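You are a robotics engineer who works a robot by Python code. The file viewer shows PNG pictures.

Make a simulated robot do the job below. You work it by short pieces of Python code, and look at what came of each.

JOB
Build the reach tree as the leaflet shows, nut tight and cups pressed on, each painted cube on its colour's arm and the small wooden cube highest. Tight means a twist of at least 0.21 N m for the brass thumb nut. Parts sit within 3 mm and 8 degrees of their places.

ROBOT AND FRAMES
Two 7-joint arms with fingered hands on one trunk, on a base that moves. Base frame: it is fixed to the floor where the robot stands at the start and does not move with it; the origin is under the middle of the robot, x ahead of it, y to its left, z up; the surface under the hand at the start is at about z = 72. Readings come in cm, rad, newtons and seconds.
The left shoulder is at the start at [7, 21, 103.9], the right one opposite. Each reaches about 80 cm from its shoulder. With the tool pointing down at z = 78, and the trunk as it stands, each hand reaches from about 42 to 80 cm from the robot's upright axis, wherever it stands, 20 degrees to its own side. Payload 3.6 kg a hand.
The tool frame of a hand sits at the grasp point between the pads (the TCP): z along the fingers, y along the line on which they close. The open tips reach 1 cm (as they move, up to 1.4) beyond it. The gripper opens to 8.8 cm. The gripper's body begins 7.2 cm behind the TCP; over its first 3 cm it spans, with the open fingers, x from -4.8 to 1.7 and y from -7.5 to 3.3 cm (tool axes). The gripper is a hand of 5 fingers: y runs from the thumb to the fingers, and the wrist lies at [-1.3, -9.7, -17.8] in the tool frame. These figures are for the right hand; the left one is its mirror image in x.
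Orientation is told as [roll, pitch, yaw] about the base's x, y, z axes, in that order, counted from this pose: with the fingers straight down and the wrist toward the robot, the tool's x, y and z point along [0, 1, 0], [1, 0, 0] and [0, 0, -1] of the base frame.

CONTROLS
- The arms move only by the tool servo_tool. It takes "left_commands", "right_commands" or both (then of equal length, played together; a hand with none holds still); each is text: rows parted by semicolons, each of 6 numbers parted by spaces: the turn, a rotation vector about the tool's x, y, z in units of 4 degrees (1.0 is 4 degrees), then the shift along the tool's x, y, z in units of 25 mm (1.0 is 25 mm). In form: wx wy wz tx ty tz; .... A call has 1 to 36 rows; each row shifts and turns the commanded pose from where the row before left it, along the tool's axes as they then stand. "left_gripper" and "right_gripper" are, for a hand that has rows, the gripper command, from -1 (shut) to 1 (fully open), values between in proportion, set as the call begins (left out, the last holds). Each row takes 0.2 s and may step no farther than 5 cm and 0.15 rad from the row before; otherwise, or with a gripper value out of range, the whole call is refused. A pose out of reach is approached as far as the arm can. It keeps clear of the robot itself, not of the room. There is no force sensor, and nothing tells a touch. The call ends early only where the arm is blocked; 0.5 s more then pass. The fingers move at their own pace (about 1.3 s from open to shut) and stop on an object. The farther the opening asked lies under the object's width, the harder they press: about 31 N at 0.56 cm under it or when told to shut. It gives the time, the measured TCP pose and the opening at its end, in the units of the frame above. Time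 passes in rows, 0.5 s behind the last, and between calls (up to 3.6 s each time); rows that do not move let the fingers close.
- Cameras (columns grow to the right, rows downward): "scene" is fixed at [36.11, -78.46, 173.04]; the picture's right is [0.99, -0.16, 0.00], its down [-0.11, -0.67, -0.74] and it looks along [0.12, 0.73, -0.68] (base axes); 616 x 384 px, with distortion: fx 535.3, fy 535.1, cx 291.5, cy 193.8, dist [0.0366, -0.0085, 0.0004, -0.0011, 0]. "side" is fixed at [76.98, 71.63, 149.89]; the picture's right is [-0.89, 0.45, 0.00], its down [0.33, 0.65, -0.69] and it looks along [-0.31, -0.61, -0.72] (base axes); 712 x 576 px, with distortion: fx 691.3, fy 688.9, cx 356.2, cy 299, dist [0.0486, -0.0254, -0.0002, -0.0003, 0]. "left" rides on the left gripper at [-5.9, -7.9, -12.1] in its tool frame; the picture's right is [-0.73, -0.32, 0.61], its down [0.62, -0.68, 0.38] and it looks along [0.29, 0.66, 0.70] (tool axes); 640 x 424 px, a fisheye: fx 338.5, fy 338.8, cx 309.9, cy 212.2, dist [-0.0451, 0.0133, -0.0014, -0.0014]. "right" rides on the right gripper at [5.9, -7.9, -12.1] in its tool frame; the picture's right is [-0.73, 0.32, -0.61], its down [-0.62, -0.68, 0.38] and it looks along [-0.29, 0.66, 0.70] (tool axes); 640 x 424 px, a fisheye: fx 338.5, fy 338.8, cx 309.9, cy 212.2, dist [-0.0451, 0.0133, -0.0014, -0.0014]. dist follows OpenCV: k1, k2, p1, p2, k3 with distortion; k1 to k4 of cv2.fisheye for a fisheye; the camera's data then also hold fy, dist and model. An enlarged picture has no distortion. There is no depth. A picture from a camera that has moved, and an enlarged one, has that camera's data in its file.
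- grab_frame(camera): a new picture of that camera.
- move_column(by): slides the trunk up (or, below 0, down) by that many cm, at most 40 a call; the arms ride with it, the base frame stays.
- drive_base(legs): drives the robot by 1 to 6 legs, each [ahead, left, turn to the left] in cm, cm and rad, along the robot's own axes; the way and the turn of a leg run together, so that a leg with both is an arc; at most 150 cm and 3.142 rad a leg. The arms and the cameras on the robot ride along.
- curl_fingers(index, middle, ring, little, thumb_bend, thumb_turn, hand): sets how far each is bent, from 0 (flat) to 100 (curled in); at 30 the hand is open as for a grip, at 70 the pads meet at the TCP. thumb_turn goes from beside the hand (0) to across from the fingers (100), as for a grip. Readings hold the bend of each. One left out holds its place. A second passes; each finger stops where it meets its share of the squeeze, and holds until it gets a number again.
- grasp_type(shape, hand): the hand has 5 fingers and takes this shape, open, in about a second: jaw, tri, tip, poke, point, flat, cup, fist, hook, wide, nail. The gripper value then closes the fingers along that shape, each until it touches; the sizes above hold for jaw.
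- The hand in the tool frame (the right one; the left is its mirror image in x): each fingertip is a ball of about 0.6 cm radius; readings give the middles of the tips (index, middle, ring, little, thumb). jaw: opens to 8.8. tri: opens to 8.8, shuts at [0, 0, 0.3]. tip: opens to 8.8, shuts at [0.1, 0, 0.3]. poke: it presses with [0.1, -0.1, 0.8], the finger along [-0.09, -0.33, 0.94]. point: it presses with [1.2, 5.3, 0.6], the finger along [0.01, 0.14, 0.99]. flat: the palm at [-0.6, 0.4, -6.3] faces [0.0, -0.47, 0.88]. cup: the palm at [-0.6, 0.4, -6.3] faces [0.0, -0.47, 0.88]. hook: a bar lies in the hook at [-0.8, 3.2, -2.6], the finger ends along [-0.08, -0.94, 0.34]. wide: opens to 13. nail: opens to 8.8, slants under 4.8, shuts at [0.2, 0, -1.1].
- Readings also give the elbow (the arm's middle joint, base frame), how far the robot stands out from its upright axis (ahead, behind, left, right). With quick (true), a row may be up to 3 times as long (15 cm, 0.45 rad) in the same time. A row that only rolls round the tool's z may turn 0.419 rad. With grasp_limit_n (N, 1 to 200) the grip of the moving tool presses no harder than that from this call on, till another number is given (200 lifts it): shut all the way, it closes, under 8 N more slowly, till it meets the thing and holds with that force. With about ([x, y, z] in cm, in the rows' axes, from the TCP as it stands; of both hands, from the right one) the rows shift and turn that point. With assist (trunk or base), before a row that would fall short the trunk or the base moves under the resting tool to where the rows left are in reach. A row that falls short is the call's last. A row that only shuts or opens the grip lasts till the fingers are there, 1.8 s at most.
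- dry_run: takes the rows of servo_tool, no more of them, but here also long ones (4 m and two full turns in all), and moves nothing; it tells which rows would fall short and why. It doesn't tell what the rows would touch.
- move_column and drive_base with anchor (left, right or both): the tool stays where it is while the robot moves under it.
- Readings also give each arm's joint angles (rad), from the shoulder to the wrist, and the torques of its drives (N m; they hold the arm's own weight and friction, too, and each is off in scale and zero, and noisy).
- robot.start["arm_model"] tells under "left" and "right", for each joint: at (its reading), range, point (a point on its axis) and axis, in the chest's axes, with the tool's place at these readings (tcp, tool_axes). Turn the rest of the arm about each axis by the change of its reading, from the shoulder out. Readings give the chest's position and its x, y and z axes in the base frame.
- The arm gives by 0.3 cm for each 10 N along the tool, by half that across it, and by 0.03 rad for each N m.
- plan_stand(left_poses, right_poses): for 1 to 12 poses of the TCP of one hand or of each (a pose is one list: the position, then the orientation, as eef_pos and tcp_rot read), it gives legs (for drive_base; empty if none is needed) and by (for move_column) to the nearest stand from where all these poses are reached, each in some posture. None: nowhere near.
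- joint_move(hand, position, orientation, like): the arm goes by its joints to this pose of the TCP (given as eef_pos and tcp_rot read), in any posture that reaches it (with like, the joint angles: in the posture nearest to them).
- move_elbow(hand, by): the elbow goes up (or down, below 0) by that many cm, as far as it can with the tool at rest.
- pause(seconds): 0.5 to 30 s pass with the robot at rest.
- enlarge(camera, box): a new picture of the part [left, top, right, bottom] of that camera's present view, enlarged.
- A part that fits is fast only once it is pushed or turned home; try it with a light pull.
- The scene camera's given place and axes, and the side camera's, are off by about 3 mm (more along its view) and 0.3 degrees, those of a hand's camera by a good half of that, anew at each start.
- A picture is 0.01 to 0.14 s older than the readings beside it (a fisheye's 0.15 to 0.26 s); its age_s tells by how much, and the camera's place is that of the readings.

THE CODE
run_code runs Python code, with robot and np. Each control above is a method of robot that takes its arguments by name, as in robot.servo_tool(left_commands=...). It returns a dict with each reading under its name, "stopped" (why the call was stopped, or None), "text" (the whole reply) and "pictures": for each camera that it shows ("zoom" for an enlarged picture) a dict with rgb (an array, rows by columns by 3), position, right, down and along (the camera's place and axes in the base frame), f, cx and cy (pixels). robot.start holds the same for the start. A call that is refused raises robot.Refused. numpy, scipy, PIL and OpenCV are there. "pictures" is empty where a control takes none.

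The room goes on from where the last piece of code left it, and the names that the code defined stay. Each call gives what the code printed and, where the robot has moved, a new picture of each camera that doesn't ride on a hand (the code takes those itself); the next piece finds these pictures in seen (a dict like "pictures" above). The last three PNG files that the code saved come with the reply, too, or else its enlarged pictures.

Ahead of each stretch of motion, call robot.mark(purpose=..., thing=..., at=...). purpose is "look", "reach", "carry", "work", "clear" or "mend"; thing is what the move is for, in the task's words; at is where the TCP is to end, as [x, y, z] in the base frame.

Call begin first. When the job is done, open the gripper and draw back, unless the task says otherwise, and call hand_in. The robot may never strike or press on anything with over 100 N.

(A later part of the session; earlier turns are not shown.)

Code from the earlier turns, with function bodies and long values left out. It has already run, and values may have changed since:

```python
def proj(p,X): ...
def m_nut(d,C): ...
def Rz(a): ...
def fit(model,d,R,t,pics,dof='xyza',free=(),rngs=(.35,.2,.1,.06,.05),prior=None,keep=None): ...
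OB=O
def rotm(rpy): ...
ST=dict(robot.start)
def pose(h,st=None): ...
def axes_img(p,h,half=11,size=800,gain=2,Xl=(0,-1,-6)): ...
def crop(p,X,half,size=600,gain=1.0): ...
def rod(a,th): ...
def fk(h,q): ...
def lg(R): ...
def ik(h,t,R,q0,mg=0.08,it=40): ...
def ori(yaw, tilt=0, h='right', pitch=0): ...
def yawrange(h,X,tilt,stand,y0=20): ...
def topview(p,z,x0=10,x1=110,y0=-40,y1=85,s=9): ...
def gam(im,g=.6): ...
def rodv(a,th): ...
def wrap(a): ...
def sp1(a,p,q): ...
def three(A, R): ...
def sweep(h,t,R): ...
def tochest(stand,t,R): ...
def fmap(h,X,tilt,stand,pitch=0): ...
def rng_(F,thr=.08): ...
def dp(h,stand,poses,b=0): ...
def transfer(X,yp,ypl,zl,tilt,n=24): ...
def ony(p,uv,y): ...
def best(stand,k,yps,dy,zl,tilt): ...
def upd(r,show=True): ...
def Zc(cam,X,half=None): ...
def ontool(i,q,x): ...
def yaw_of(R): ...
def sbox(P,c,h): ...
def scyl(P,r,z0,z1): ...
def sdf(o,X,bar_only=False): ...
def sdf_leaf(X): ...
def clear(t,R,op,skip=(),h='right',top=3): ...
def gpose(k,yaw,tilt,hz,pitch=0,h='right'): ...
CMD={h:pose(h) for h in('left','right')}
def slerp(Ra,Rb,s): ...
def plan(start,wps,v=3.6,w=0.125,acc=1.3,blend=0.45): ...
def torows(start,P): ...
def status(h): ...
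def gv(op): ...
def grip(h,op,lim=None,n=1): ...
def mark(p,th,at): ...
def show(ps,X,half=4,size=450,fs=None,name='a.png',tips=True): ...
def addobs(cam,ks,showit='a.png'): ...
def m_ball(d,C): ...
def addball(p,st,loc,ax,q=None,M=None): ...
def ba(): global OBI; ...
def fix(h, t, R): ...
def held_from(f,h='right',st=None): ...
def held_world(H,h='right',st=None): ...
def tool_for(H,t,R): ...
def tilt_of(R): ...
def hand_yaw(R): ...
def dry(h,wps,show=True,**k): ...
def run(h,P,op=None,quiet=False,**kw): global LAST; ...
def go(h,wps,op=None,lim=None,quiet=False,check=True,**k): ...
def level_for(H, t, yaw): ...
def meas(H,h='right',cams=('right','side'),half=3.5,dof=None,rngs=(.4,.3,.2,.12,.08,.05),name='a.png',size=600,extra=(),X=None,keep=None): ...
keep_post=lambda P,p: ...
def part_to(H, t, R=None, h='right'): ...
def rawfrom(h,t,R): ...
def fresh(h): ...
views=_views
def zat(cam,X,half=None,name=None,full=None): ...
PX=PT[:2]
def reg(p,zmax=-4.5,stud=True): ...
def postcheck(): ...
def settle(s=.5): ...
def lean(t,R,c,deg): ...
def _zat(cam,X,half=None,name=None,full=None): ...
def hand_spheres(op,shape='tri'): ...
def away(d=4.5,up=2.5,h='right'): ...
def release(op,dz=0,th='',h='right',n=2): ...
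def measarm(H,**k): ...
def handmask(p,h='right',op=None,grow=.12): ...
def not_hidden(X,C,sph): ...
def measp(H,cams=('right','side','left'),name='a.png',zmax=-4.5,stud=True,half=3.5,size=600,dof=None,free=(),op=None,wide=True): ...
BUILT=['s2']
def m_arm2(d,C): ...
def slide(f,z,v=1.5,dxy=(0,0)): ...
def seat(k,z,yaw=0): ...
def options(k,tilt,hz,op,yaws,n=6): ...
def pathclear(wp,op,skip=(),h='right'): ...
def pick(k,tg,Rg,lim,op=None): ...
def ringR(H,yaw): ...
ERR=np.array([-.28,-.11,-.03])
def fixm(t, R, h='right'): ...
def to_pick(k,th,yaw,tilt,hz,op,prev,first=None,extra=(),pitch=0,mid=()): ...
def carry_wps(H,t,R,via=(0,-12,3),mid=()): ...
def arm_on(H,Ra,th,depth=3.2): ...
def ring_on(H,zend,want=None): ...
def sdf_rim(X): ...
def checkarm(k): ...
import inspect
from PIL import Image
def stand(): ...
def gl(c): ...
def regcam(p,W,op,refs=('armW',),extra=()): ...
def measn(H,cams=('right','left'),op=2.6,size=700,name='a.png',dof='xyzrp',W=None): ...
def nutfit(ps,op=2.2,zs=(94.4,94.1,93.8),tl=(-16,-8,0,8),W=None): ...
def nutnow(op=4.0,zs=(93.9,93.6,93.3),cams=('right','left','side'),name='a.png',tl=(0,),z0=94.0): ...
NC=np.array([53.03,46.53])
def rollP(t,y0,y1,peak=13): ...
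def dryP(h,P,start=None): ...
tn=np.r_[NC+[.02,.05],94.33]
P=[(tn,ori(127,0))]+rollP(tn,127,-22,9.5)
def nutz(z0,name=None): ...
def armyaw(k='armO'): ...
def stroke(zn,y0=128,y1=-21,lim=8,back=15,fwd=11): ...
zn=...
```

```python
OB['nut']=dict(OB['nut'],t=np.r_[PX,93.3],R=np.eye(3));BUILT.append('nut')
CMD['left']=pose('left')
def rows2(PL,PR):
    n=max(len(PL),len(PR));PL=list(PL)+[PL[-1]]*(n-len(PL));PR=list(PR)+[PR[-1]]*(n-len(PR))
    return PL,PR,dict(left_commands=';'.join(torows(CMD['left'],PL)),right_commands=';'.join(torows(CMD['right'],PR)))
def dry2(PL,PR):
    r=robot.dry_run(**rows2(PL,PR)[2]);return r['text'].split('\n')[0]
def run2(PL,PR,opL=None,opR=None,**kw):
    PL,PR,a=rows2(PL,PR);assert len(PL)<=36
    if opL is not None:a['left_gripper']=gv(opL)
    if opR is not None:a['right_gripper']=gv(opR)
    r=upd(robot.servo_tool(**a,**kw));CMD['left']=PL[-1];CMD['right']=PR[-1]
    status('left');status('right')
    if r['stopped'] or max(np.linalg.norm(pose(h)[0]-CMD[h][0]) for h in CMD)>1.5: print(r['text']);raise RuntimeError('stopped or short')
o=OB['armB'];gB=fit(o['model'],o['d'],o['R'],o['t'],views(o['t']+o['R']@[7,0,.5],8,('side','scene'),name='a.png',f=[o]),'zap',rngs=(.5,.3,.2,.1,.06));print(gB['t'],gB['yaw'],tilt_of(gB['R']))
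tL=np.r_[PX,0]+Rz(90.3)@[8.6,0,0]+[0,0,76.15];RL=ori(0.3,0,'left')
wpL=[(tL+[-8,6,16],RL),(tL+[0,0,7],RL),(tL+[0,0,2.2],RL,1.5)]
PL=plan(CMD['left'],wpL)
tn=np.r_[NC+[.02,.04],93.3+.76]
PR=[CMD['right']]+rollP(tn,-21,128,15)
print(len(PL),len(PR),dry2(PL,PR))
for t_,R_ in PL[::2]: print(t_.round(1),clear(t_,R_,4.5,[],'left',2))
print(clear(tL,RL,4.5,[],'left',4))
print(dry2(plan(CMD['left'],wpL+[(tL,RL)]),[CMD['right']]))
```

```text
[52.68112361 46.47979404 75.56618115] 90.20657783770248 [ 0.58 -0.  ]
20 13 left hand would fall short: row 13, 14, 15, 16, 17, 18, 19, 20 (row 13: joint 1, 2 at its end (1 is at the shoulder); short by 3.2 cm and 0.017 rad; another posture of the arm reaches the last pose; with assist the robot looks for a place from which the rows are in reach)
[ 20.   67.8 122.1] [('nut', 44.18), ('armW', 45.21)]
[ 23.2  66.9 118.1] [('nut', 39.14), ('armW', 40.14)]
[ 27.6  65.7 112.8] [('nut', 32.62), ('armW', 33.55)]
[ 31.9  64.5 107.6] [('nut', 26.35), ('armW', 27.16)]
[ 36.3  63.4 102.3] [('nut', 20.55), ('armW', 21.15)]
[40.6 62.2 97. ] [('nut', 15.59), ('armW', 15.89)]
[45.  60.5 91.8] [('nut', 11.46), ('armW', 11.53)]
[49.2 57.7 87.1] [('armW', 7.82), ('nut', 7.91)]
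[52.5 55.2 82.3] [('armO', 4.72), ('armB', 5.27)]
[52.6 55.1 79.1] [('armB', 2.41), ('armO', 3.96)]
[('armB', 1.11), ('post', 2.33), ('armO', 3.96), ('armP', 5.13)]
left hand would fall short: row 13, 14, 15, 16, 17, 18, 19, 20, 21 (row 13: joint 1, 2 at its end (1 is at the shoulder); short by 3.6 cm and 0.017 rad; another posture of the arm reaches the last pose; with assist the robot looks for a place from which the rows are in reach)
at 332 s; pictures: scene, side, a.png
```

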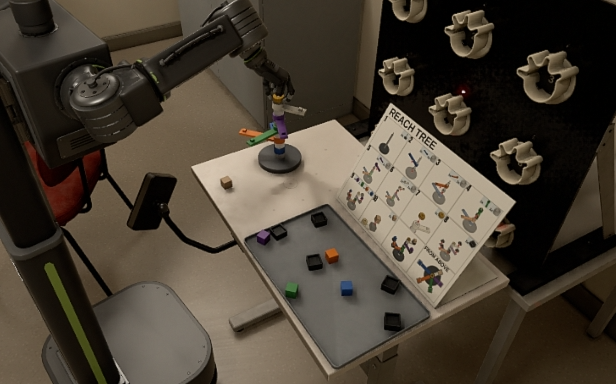

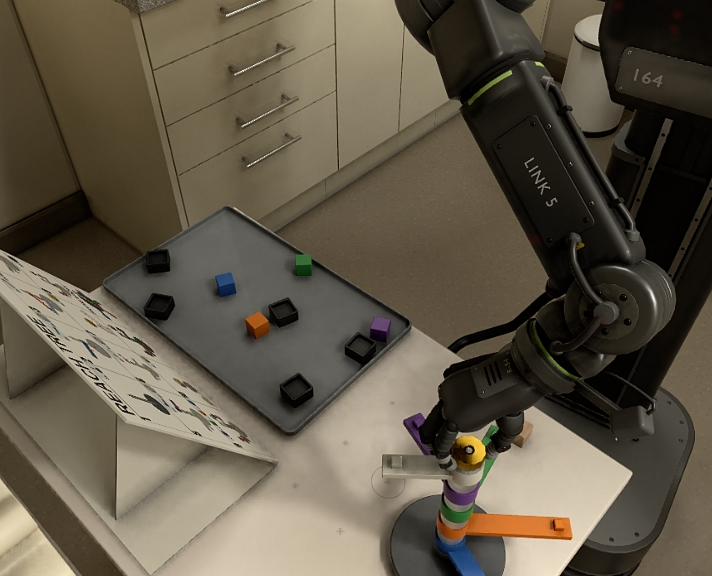

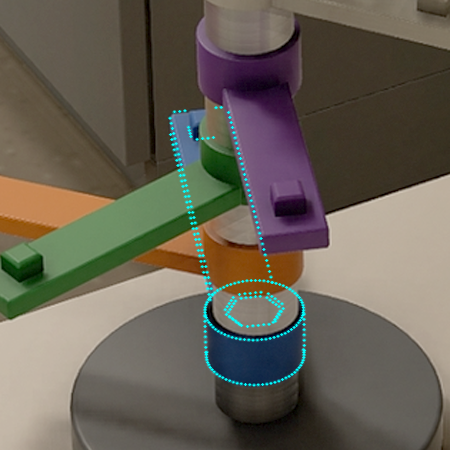

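```python
s=stand()
Q,mg,El,Wr=sweep('left',*tochest(s,tL,RL));EE=El@Rz(s[2]).T+[s[0],s[1],s[3]]
for b in range(4):
    i=np.where(mg[b]>.1)[0]
    if len(i): print(b,len(i),EE[i[0]].round(0),EE[i[-1]].round(0),EE[mg[b].argmax()].round(0),Q[b,mg[b].argmax()].round(2),mg[b].max().round(2))
for via in ([22,66,100],[22,66,92],[28,66,95],[30,72,100],[25,60,100],[18,68,100]):
    for yv in (30,0):
        wp=[(np.array(via,float),ori(yv,0,'left'))]+wpL+[(tL,RL)]
        P=plan(CMD['left'],wp);print(via,yv,len(P),dryP('left',P)[1][:140])
```

```text
0 40 [ 21.  58. 114.] [16. 44. 97.] [ 16.  60. 106.] [ 1.07  0.28 -1.58  0.99  0.94 -0.58  0.46] 0.68
1 20 [ 21.  58. 114.] [ 14.  58. 102.] [ 18.  60. 110.] [ 1.26  0.24 -2.    0.99 -2.03  0.41 -2.46] 0.54
[22, 66, 100] 30 22 left hand would fall short: row 14, 15, 16, 17, 18, 19, 20, 21, 22 (row 14: joint 1, 2 at its end (1 is at the shoulder); short by 3.0 cm an
[22, 66, 100] 0 22 every row is in reach
[22, 66, 92] 30 24 left hand would fall short: row 15, 16, 17, 18, 19, 20, 21, 22, 23, 24 (row 15: joint 1, 2 at its end (1 is at the shoulder); short by 0.8 c
[22, 66, 92] 0 24 every row is in reach
[28, 66, 95] 30 22 left hand would fall short: row 14, 15, 16, 17, 18, 19, 20, 21, 22 (row 14: joint 1, 2 at its end (1 is at the shoulder); short by 3.3 cm an
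[28, 66, 95] 0 22 left hand would fall short: row 14, 15, 16, 17, 18, 19, 20, 21, 22 (row 14: joint 1, 2 at its end (1 is at the shoulder); short by 3.2 cm an
[30, 72, 100] 30 22 left hand would fall short: row 14, 15, 16, 17, 18, 19, 20, 21, 22 (row 14: joint 1, 2 at its end (1 is at the shoulder); short by 3.7 cm an
[30, 72, 100] 0 22 left hand would fall short: row 14, 15, 16, 17, 18, 19, 20, 21, 22 (row 14: joint 1, 2 at its end (1 is at the shoulder); short by 3.7 cm an
[25, 60, 100] 30 22 left hand would fall short: row 14, 15, 16, 17, 18, 19, 20, 21, 22 (row 14: joint 1, 2 at its end (1 is at the shoulder); short by 3.4 cm an
[25, 60, 100] 0 22 left hand would fall short: row 14, 15, 16, 17, 18, 19, 20, 21, 22 (row 14: joint 1, 2 at its end (1 is at the shoulder); short by 3.3 cm an
[18, 68, 100] 30 23 every row is in reach
[18, 68, 100] 0 23 every row is in reach
at 332 s; pictures: scene, side
```

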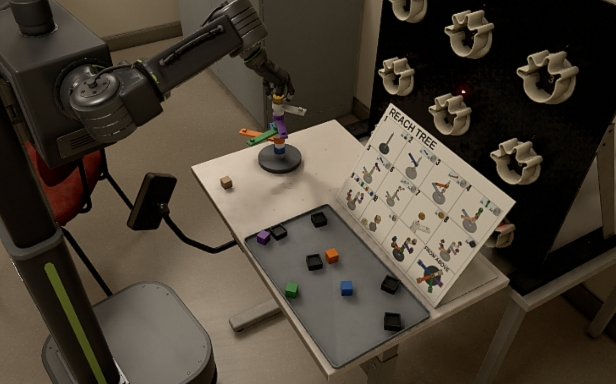

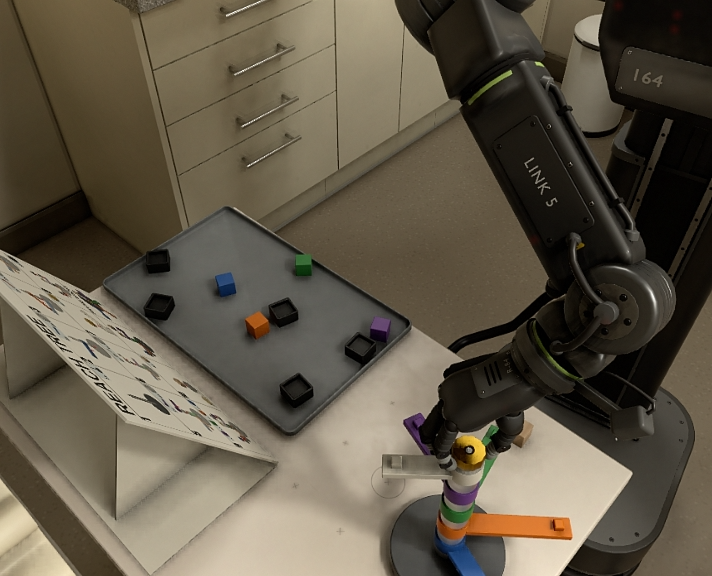

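```python
wpL=[(np.array([20,67,100.]),ori(0,0,'left')),(tL+[-8,6,14],RL),(tL+[0,0,7],RL),(tL+[0,0,2.4],RL,1.5)]
PL=plan(CMD['left'],wpL)
print(len(PL),len(PR),dry2(PL,PR))
assert 'every row is in reach' in dry2(PL,PR)
mark('reach','blue arm, to steady the tree; fresh grip on the brass thumb nut',tL)
run2(PL,PR,4.6,4.0);settle()
print(ST['left_elbow'],ST['left_fingertips'])
ps=views(tL+[0,0,1],6,size=600,f=[OB['armB']],cams=('left','side','scene'))
```

```text
21 13 every row is in reach
left t=337.8 [52.47 54.82 78.47] err [-0.17 -0.26 -0.08] [-0.06  0.06  0.04] open 4.52 q [0.789, 0.216, -0.927, 1.091, 0.62, -0.883, 0.162] chest z 120.41
right t=337.8 [52.5  46.51 94.  ] err [-0.55 -0.06 -0.06] [-0.18  0.23  0.46] open 3.94 q [1.456, 0.344, -1.653, 1.019, 2.154, -1.133, -1.229] chest z 120.41
[13.56, 57.67, 100.2] [[-0.47, 2.87, 0.26], [0.91, 2.88, 0.29], [2.23, 3.0, 0.07], [3.64, 3.11, -1.08], [0.04, -2.96, 0.29]]
at 338 s; pictures: scene, side, a.png
```

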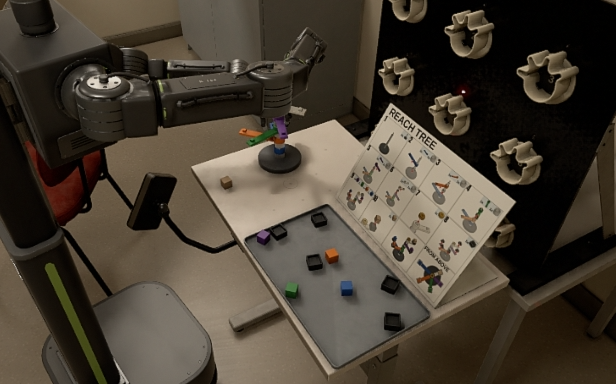

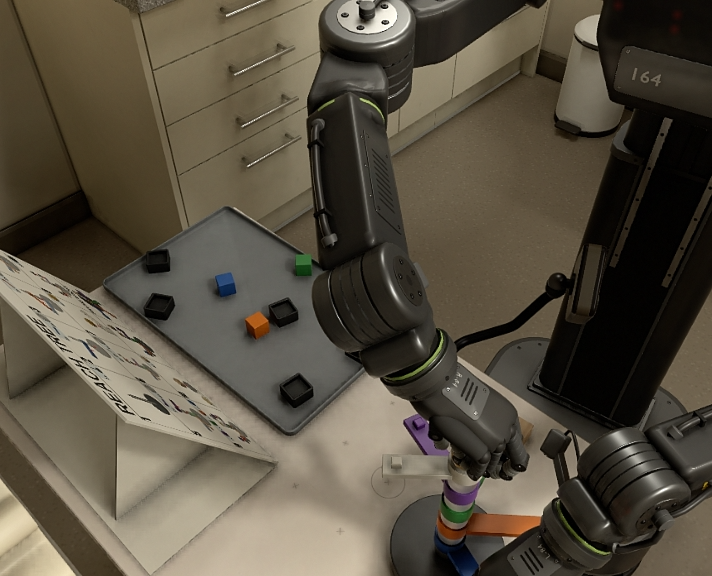

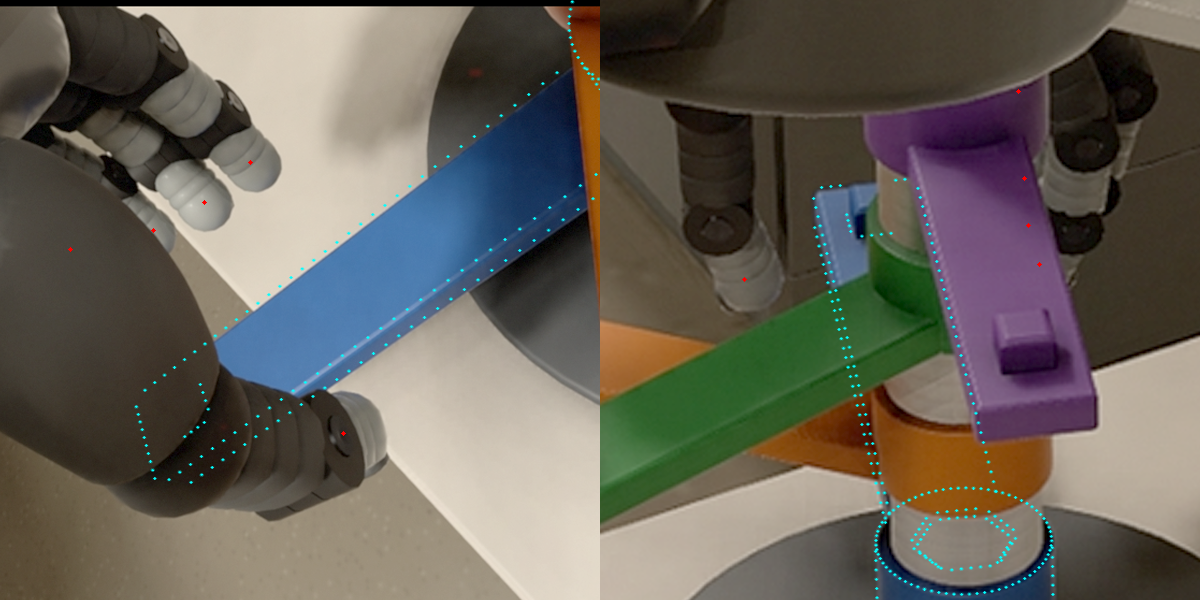

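```python
mark('work','steady the tree at the blue arm',[52.35,55,76.2])
t1,R1=fix('left',np.array([52.6,54.9,76.2]),RL)
go('left',[(t1+[0,0,.5],R1,1.0),(t1+[-.25,0,0],R1,.3)],op=3.0,lim=200);settle()
print(ST['left_fingertips'])
ps=views(tL+[0,-.5,0],3.5,size=600,f=[OB['armB']],cams=('left','scene'))
PRs=[CMD['right']]+rollP(tn,128,-21,11)
print(dryP('right',PRs))
```

```text
left t=339.7 [52.33 54.85 76.16] err [-0.18 -0.31 -0.12] [-0.12  0.23  0.09] open 2.95 q [0.773, 0.192, -0.932, 1.012, 0.621, -0.817, 0.131] chest z 120.41
[[-0.53, 2.04, 0.26], [0.91, 2.12, 0.31], [2.28, 2.11, 0.0], [3.65, 2.34, -0.95], [0.0, -2.16, 0.28]]
(True, 'every row is in reach')
at 340 s; pictures: scene, side, a.png
```

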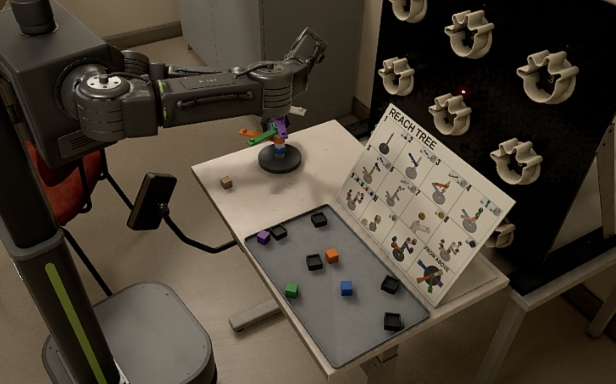

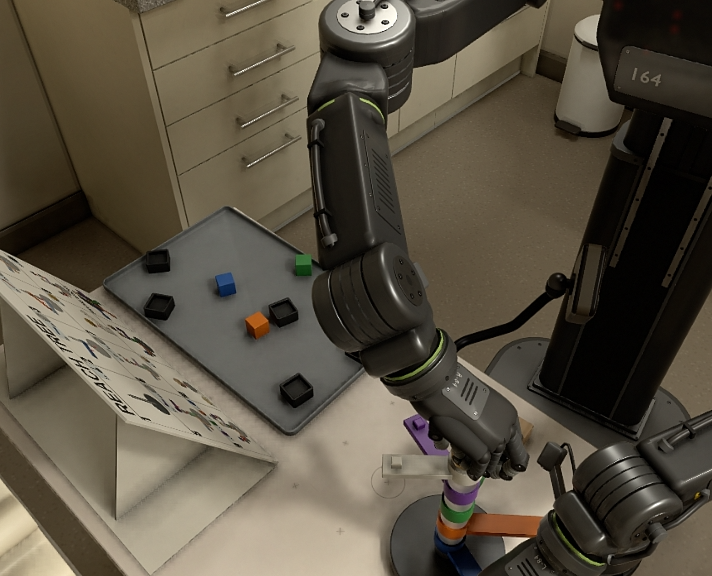

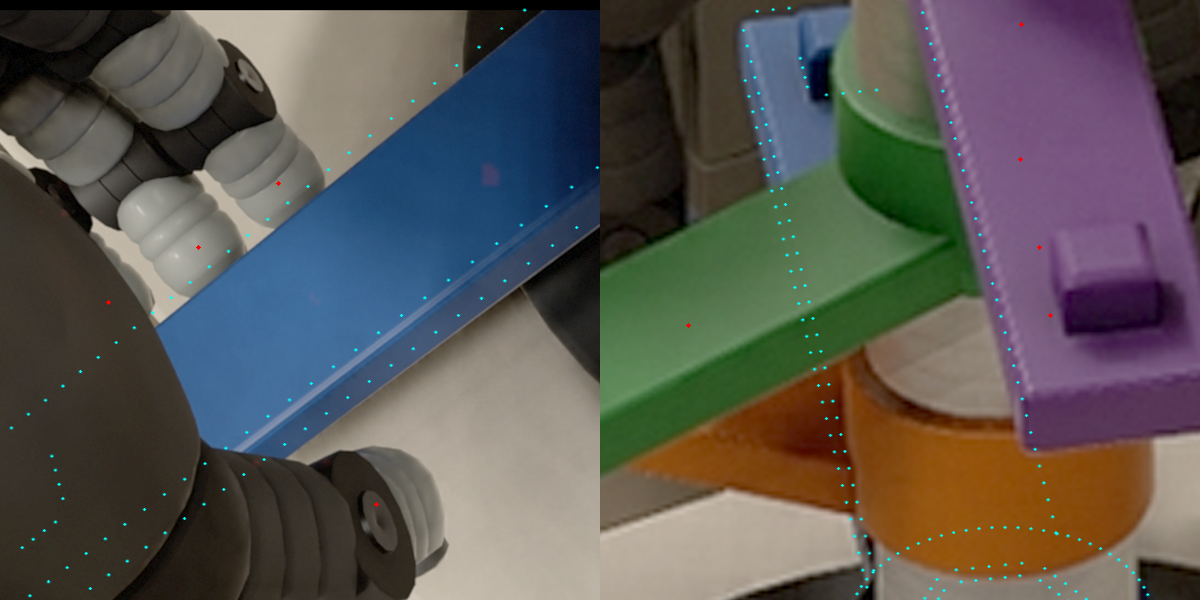

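```python
mark('work','brass thumb nut',tn+ERR)
run('right',PRs,0,grasp_limit_n=10)
print(ST['right_fingertips'],ST['right_joint torques'],ST['left_fingertips'],pose('left')[0])
zn=nutz(93.29,'a.png');print(zn,armyaw('armW'),armyaw('armP'))
```

```text
right t=344.5 [52.59 46.35 94.04] err [-0.46 -0.22 -0.02] [-0.46 -0.07  0.49] open 2.36 q [1.792, 0.007, -2.203, 1.321, 1.401, -1.391, 2.215] chest z 120.45
[[0.8, 1.71, 0.36], [-0.8, 1.82, 0.44], [-2.14, -0.45, -5.48], [-3.11, -0.49, -5.95], [0.14, -1.9, 0.2]] [13.22, -0.79, 4.85, -1.65, 0.16, -0.11, -0.04] [[-0.5, 2.0, 0.27], [0.91, 2.12, 0.31], [2.28, 2.11, 0.0], [3.65, 2.34, -0.95], [0.0, -2.16, 0.28]] [52.36 54.9  76.17]
93.28577101660292 -28.36 -88.78
at 345 s; pictures: scene, side, a.png
```

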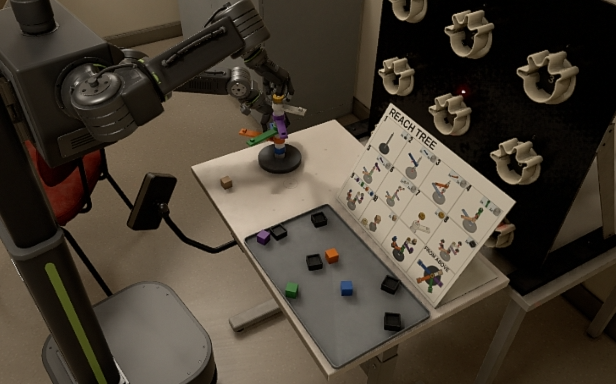

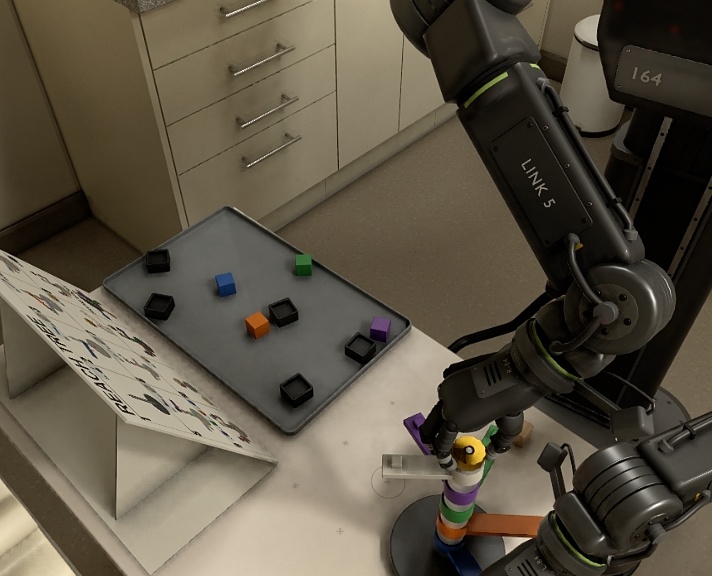

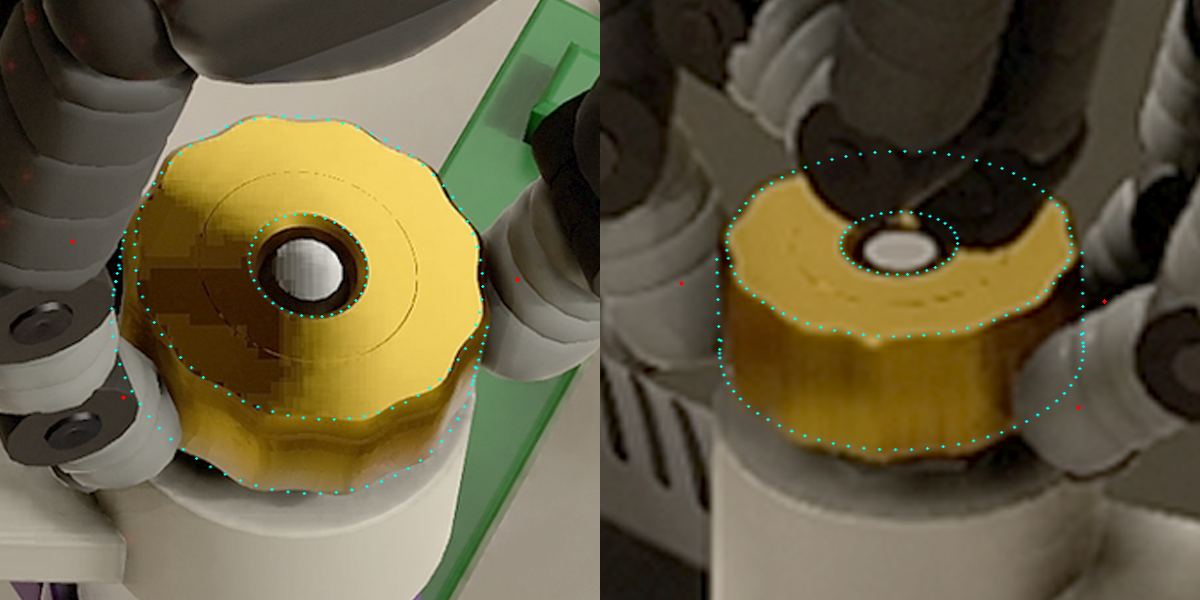

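```python
import cv2
def phase(z,cam='side',lo=None,show_=False):
    p=Zc(cam,np.r_[PX,z+1.1],2.4);an=np.radians(np.arange(0,360,1.5));rr=np.arange(1.2,1.8,.01)
    Xs=np.stack([PX[0]+np.cos(an)[:,None]*rr,PX[1]+np.sin(an)[:,None]*rr,np.full((len(an),len(rr)),z+1.18)],-1)
    uv=proj(p,Xs.reshape(-1,3))[:,:2].reshape(len(an),len(rr),2).astype(np.float32)
    im=cv2.remap(p['rgb'],uv[...,0],uv[...,1],cv2.INTER_LINEAR).astype(float)
    gr=np.abs(np.diff(cv2.GaussianBlur(im,(0,0),1.2),axis=1)).sum(2);sel=(rr[:-1]>1.36)&(rr[:-1]<1.62)
    best=[]
    for ph in np.arange(0,30,.5):
      for dr in (-.04,-.02,0,.02,.04):
        u=((np.degrees(an)-ph)%30)/30;r_=1.53+dr-.085*np.sin(np.pi*u)**1.5
        best.append((np.minimum(gr[np.arange(len(an)),np.round((r_-1.205)/.01).astype(int)],25).mean(),ph,dr))
    b=max(best)
    if show_: Image.fromarray(np.swapaxes(im,0,1).astype(np.uint8)).resize((1440,240)).save('b.png')
    return b[1],b[2],round(b[0],1)
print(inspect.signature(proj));print(phase(93.286,show_=True))
def report(z0):
    z=nutz(z0,'a.png');print('z',round(z,3),'phase',phase(z),'arms',armyaw('armW'),armyaw('armP'),'\nR',ST['right_fingertips'][:2],ST['right_fingertips'][4],ST['right_joint torques'],'\nL',ST['left_fingertips'][:3],pose('left')[0],ST['left_joint torques']);return z
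zn=report(93.286)
```

```text
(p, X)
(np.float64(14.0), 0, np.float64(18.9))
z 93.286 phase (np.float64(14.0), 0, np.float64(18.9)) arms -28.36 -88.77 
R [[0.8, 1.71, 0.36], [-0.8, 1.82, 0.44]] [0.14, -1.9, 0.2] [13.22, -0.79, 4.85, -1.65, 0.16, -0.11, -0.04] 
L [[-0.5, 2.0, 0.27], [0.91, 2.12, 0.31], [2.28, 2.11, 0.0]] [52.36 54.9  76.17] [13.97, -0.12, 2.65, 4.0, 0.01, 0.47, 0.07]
at 345 s; pictures: b.png, a.png
```

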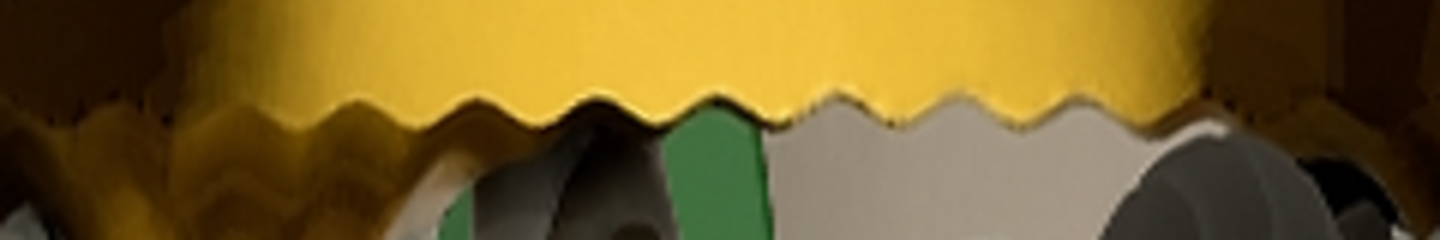

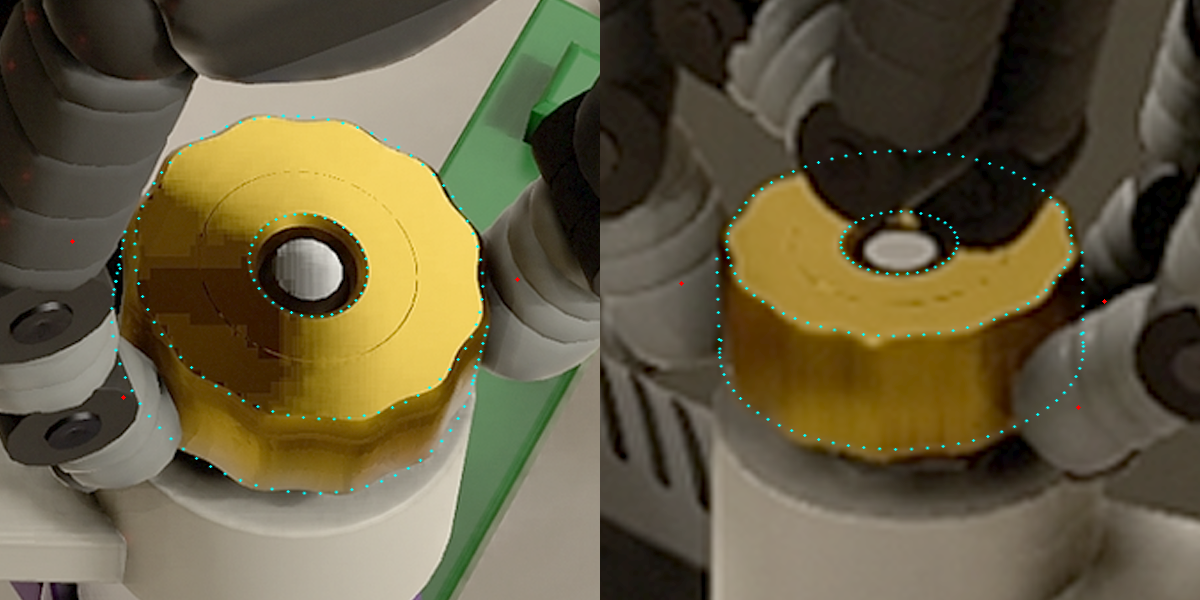

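```python
stroke(93.25,lim=10);zn=report(93.235)
```

```text
right t=353.4 [52.56 46.59 93.8 ] err [-0.49  0.02 -0.21] [-0.29  0.05  0.14] open 2.44 q [1.801, -0.002, -2.217, 1.316, 1.421, -1.381, 2.218] chest z 120.3
z 93.236 phase (np.float64(15.0), 0, np.float64(18.5)) arms -29.09 -88.62 
R [[0.76, 1.91, 0.3], [-0.68, 1.91, 0.25]] [-0.06, -1.92, 0.25] [12.87, -0.26, 4.25, -1.86, -0.08, -0.22, -0.05] 
L [[-0.5, 2.0, 0.27], [0.91, 2.12, 0.31], [2.28, 2.11, 0.0]] [52.26 54.82 76.2 ] [14.1, -0.49, 2.75, 3.53, 0.08, 0.61, -0.02]
at 356 s; pictures: scene, side, a.png
```

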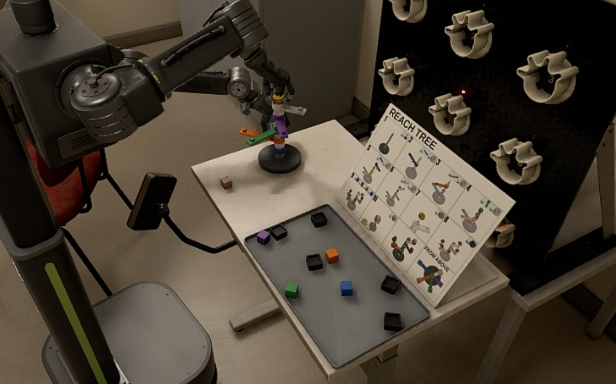

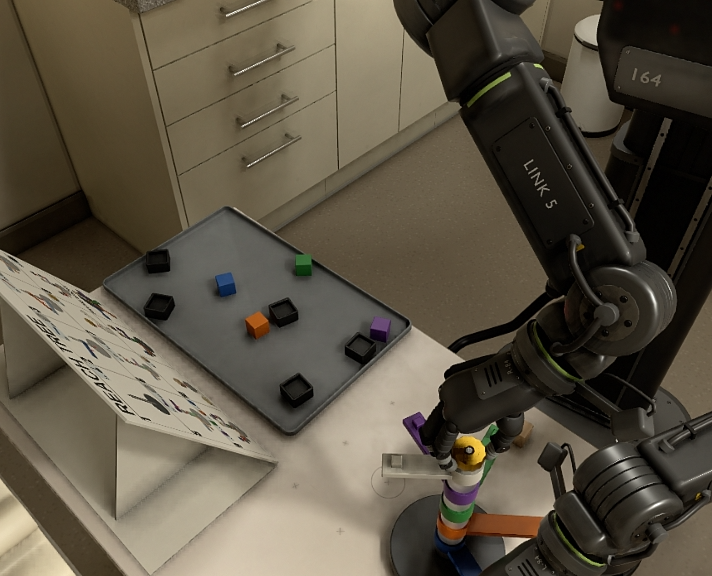

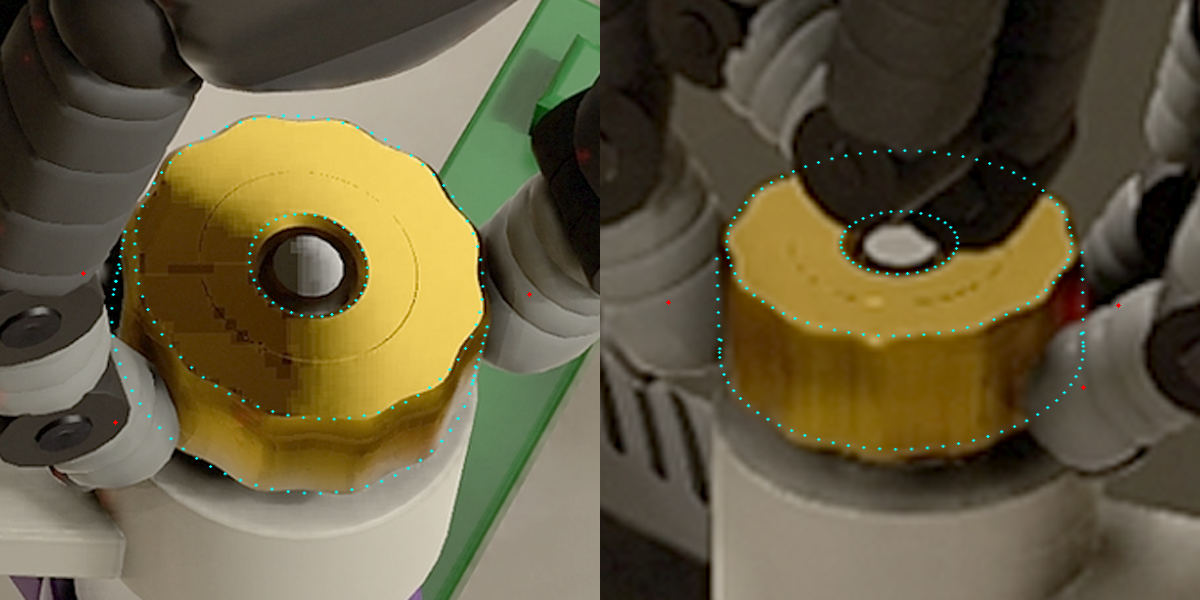

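```python
def phase2(cam='right',z=93.21,show_=True):
    p=Zc(cam,np.r_[PX,z+.9],2.6);sph=handmask(None,op=2.6);t_=np.r_[PX,z]
    g=fit(m_nut,OB['nut']['d'],np.eye(3),t_,[p],'xy',rngs=(.3,.2,.12,.08,.06),keep=lambda P,q:not_hidden(P+t_,q['position'],sph));c=g['t']
    an=np.radians(np.arange(0,360,1.5));rr=np.arange(1.2,1.8,.01)
    Xs=np.stack([c[0]+np.cos(an)[:,None]*rr,c[1]+np.sin(an)[:,None]*rr,np.full((len(an),len(rr)),z+1.18)],-1)
    uv=proj(p,Xs.reshape(-1,3))[:,:2].reshape(len(an),len(rr),2).astype(np.float32)
    im=cv2.remap(p['rgb'],uv[...,0],uv[...,1],cv2.INTER_LINEAR).astype(float);vis=not_hidden(Xs[:,30],p['position'],sph)
    gr=np.abs(np.diff(cv2.GaussianBlur(im,(0,0),1.2),axis=1)).sum(2);best=[]
    for ph in np.arange(0,30,.5):
      for dr in (-.04,-.02,0,.02,.04):
        u=((np.degrees(an)-ph)%30)/30;r_=1.53+dr-.085*np.sin(np.pi*u)**1.5
        best.append((np.minimum(gr[np.arange(len(an)),np.round((r_-1.205)/.01).astype(int)],12)[vis].mean(),ph,dr))
    b=max(best)
    if show_:
        Image.fromarray(np.swapaxes(im,0,1).astype(np.uint8)).resize((1440,240)).save('b.png');show([p],np.r_[PX,z+.9],2.6,600,[g],'a.png')
    return float(b[1]),float(b[2]),round(float(b[0]),1)
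def tq(n=8):
    T=[];L=[]
    for _ in range(n):
        r=robot.grab_frame(camera='side')
        if 'right_joint torques' in r: T.append(r['right_joint torques']);L.append(r['left_joint torques'])
    return (np.mean(T,0).round(2),np.std(T,0).round(2),np.mean(L,0).round(2)) if T else None
print('before',phase2(),tq())
tn=np.r_[NC+[.02,.04],93.22+.72]
mark('reach','brass thumb nut: fresh grip',tn+ERR)
run('right',[CMD['right']]+rollP(tn,-21,80,15),4.0,quiet=True)
mark('work','brass thumb nut',tn+ERR)
run('right',[CMD['right']]+rollP(tn,80,60,6),0,grasp_limit_n=16);settle()
def rep2():
    print('hand yaw',round(hand_yaw(pose('right')[1]),1),'nut phase',phase2(),'arms',armyaw('armW'),armyaw('armP'),'\nR',ST['right_fingertips'][:2],ST['right_fingertips'][4],'\nL',ST['left_fingertips'][:3],pose('left')[0],'\n',ST['right_joint torques'],tq())
rep2()
```

```text
before (14.0, 0.0, 7.8) None
right t=368.6 [52.62 46.35 93.77] err [-0.43 -0.22 -0.17] [-0.22  0.19  0.28] open 2.31 q [1.787, 0.417, -2.147, 1.611, 1.18, -0.6, 0.963] chest z 120.16
hand yaw 60.4 nut phase (27.0, 0.0, 7.6) arms -29.54 -88.24 
R [[0.85, 1.72, 0.33], [-0.77, 1.8, 0.25]] [0.0, -1.84, 0.19] 
L [[-0.5, 2.0, 0.27], [0.91, 2.12, 0.31], [2.28, 2.11, 0.0]] [52.26 54.79 76.2 ] 
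 [13.44, 0.5, 5.41, -1.63, -0.23, 0.2, 0.02] None
at 369 s; pictures: scene, side, b.png, a.png
```

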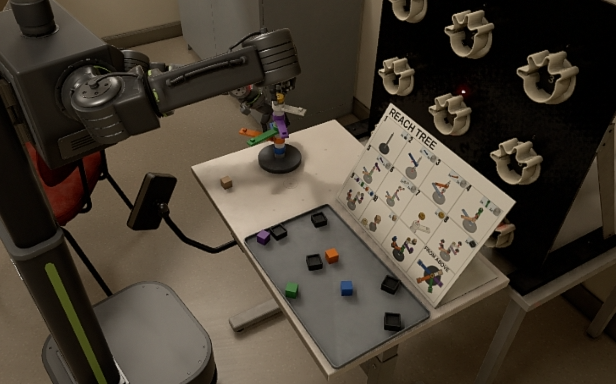

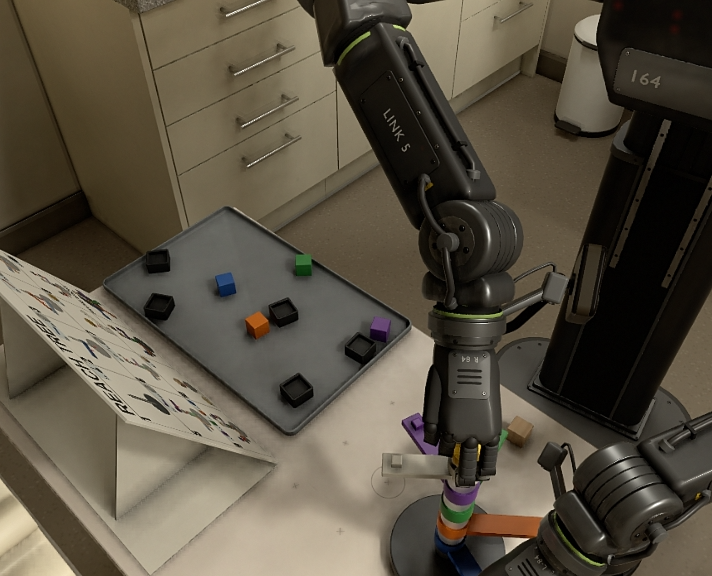

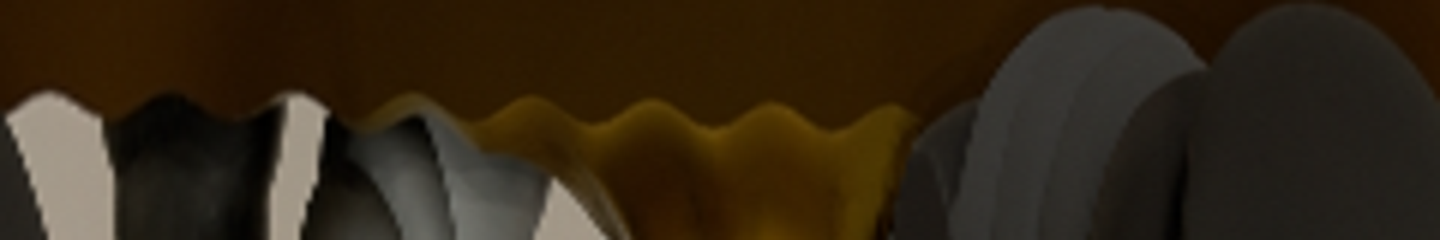

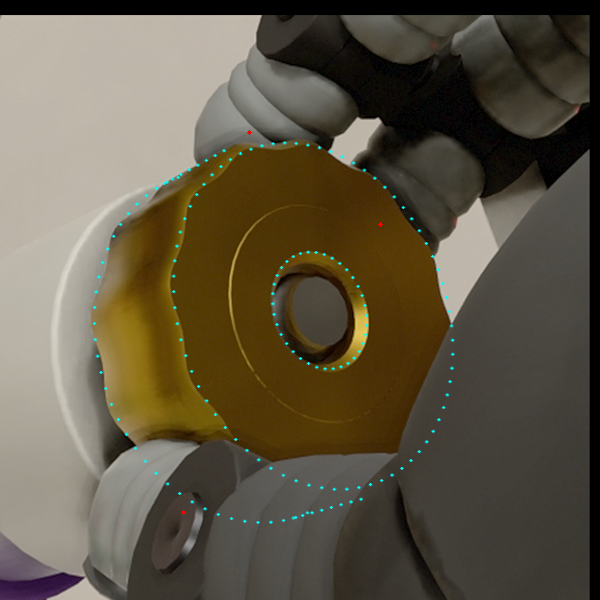

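```python
run('right',rollP(tn,60,38,6));settle();rep2()
```

```text
right t=370.7 [52.6  46.37 93.78] err [-0.45 -0.2  -0.16] [-0.16  0.02  0.62] open 2.28 q [1.758, 0.368, -2.089, 1.646, 0.998, -0.895, 1.447] chest z 120.15
hand yaw 38.7 nut phase (6.5, 0.0, 8.2) arms -29.02 -87.58 
R [[0.85, 1.72, 0.33], [-0.77, 1.8, 0.25]] [0.0, -1.84, 0.19] 
L [[-0.5, 2.0, 0.27], [0.91, 2.12, 0.31], [2.28, 2.11, 0.0]] [52.26 54.81 76.19] 
 [13.24, 0.7, 5.32, -1.08, -0.21, -0.08, 0.02] None
at 374 s; pictures: scene, side, b.png, a.png
```

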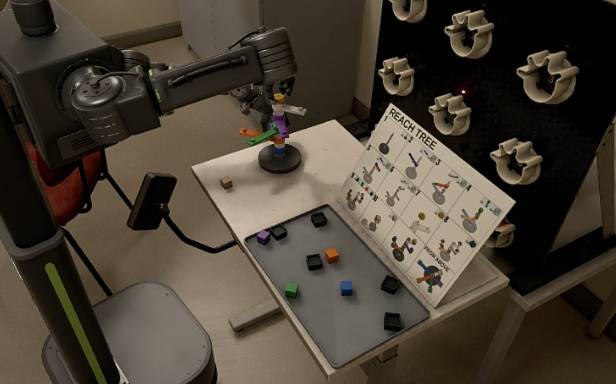

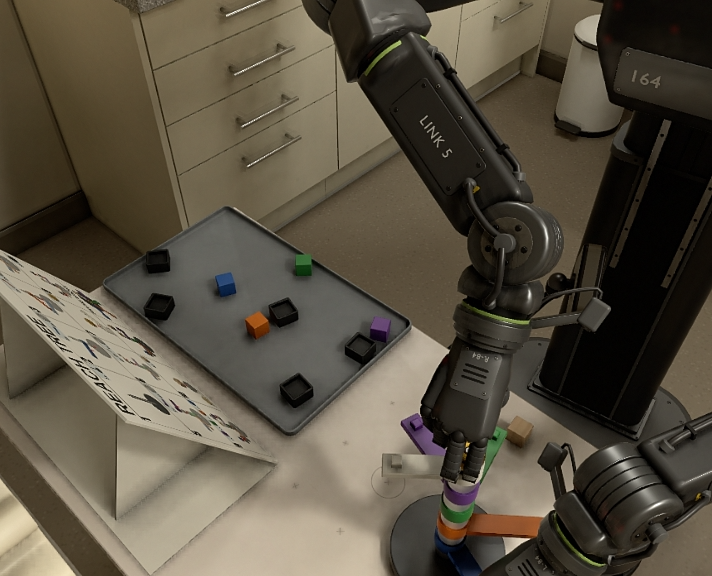

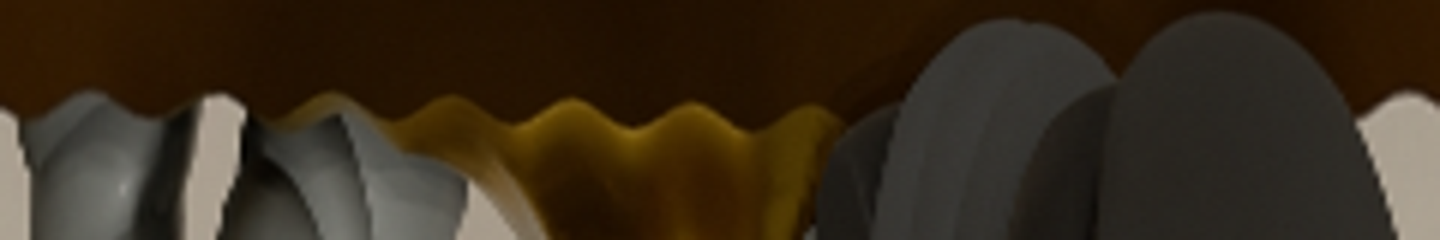

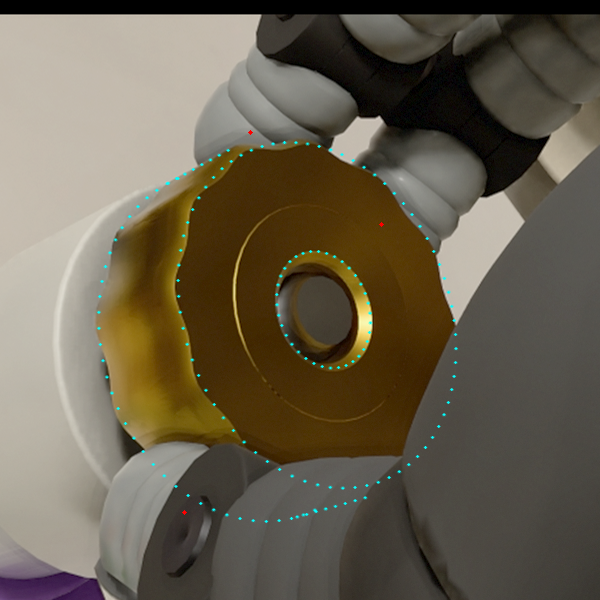

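```python
run('right',rollP(tn,38,12,6));settle();rep2();print(nutz(93.2))
```

```text
right t=375.8 [52.64 46.47 93.78] err [-0.41 -0.1  -0.16] [-0.1   0.21  0.49] open 1.96 q [1.726, 0.25, -2.058, 1.567, 1.04, -1.206, 1.827] chest z 120.38
hand yaw 12.5 nut phase (14.5, -0.02, 8.7) arms -30.3 -88.73 
R [[0.72, 1.55, 0.24], [-0.68, 1.63, 0.33]] [0.11, -1.78, 0.22] 
L [[-0.5, 2.0, 0.27], [0.91, 2.12, 0.31], [2.28, 2.11, 0.0]] [52.27 54.82 76.18] 
 [13.15, -0.03, 5.28, -0.58, 0.0, -0.12, -0.03] None
93.19829352181391
at 376 s; pictures: scene, side, b.png, a.png
```

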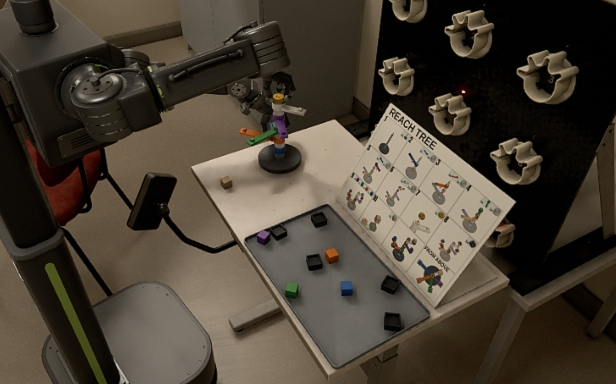

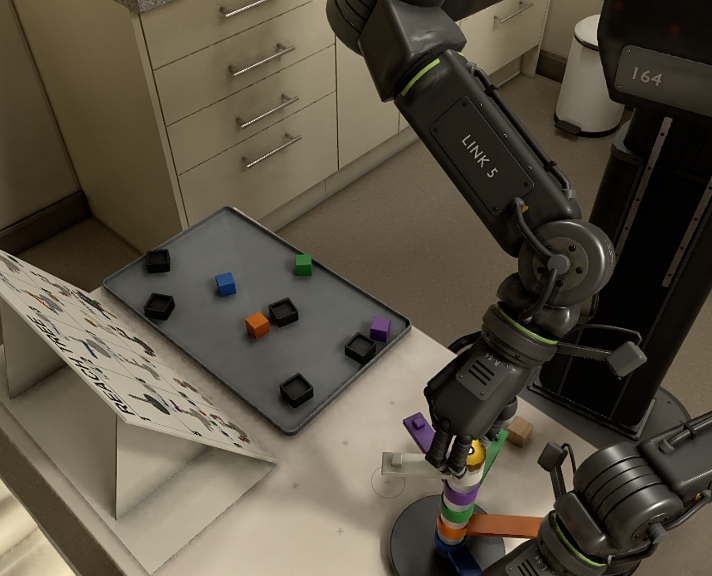

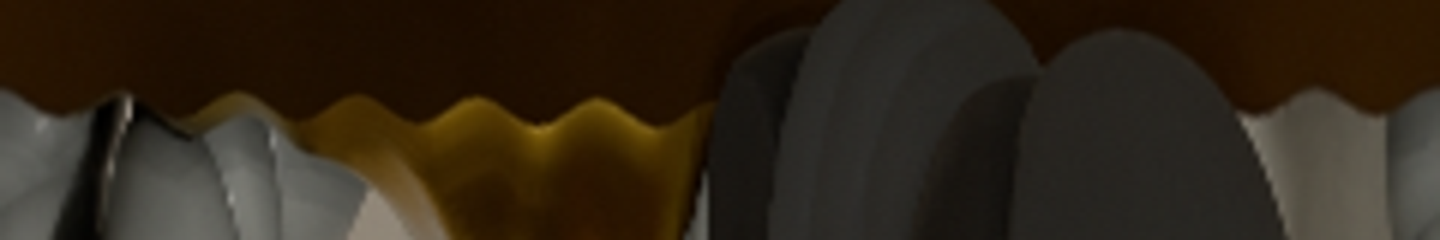

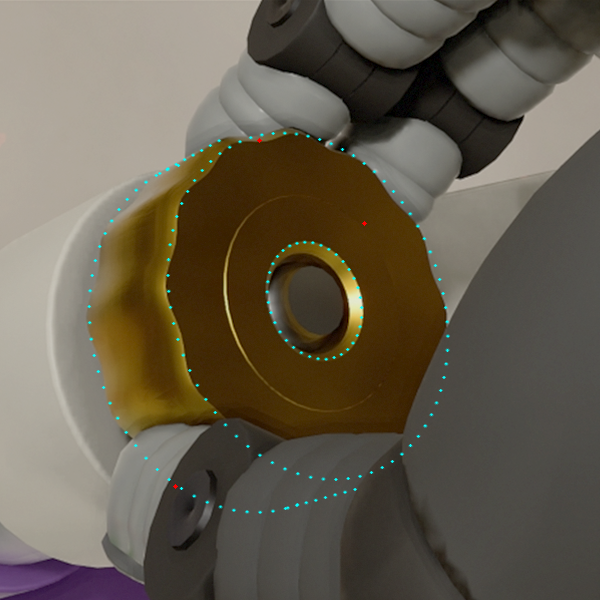

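```python
pB0=views(tL+[0,-.5,0],3.5,size=600,cams=('left',),name=None)
run('right',rollP(tn+[0,0,.08],12,-12,6));T1=ST['right_joint torques'];settle();rep2();print(T1,nutz(93.2),phase(93.2),ST['left_joint torques'])
pB=views(tL+[0,-.5,0],3.5,size=600,cams=('left',),name=None);show(pB0+pB,tL+[0,-.5,0],3.5,600,[OB['armB']],'c.png')
```

```text
right t=377.8 [52.62 46.47 93.8 ] err [-0.43 -0.1  -0.22] [-0.1   0.37  0.71] open 2.01 q [1.761, 0.087, -2.136, 1.405, 1.262, -1.361, 2.122] chest z 120.68
hand yaw -11.3 nut phase (16.0, 0.0, 7.9) arms -30.25 -88.81 
R [[0.59, 1.6, 0.3], [-0.68, 1.63, 0.33]] [0.05, -1.72, 0.17] 
L [[-0.5, 2.0, 0.27], [0.91, 2.12, 0.31], [2.28, 2.11, 0.0]] [52.29 54.82 76.16] 
 [13.32, -1.02, 5.29, -0.78, 0.19, -0.28, -0.04] None
[13.09, -0.77, 5.12, -1.01, 0.24, -0.4, -0.05] 93.22099881211902 (np.float64(15.0), 0, np.float64(15.6)) [13.95, -0.23, 2.58, 3.76, 0.08, 0.56, -0.03]
at 378 s; pictures: scene, side, b.png, a.png, c.png
```

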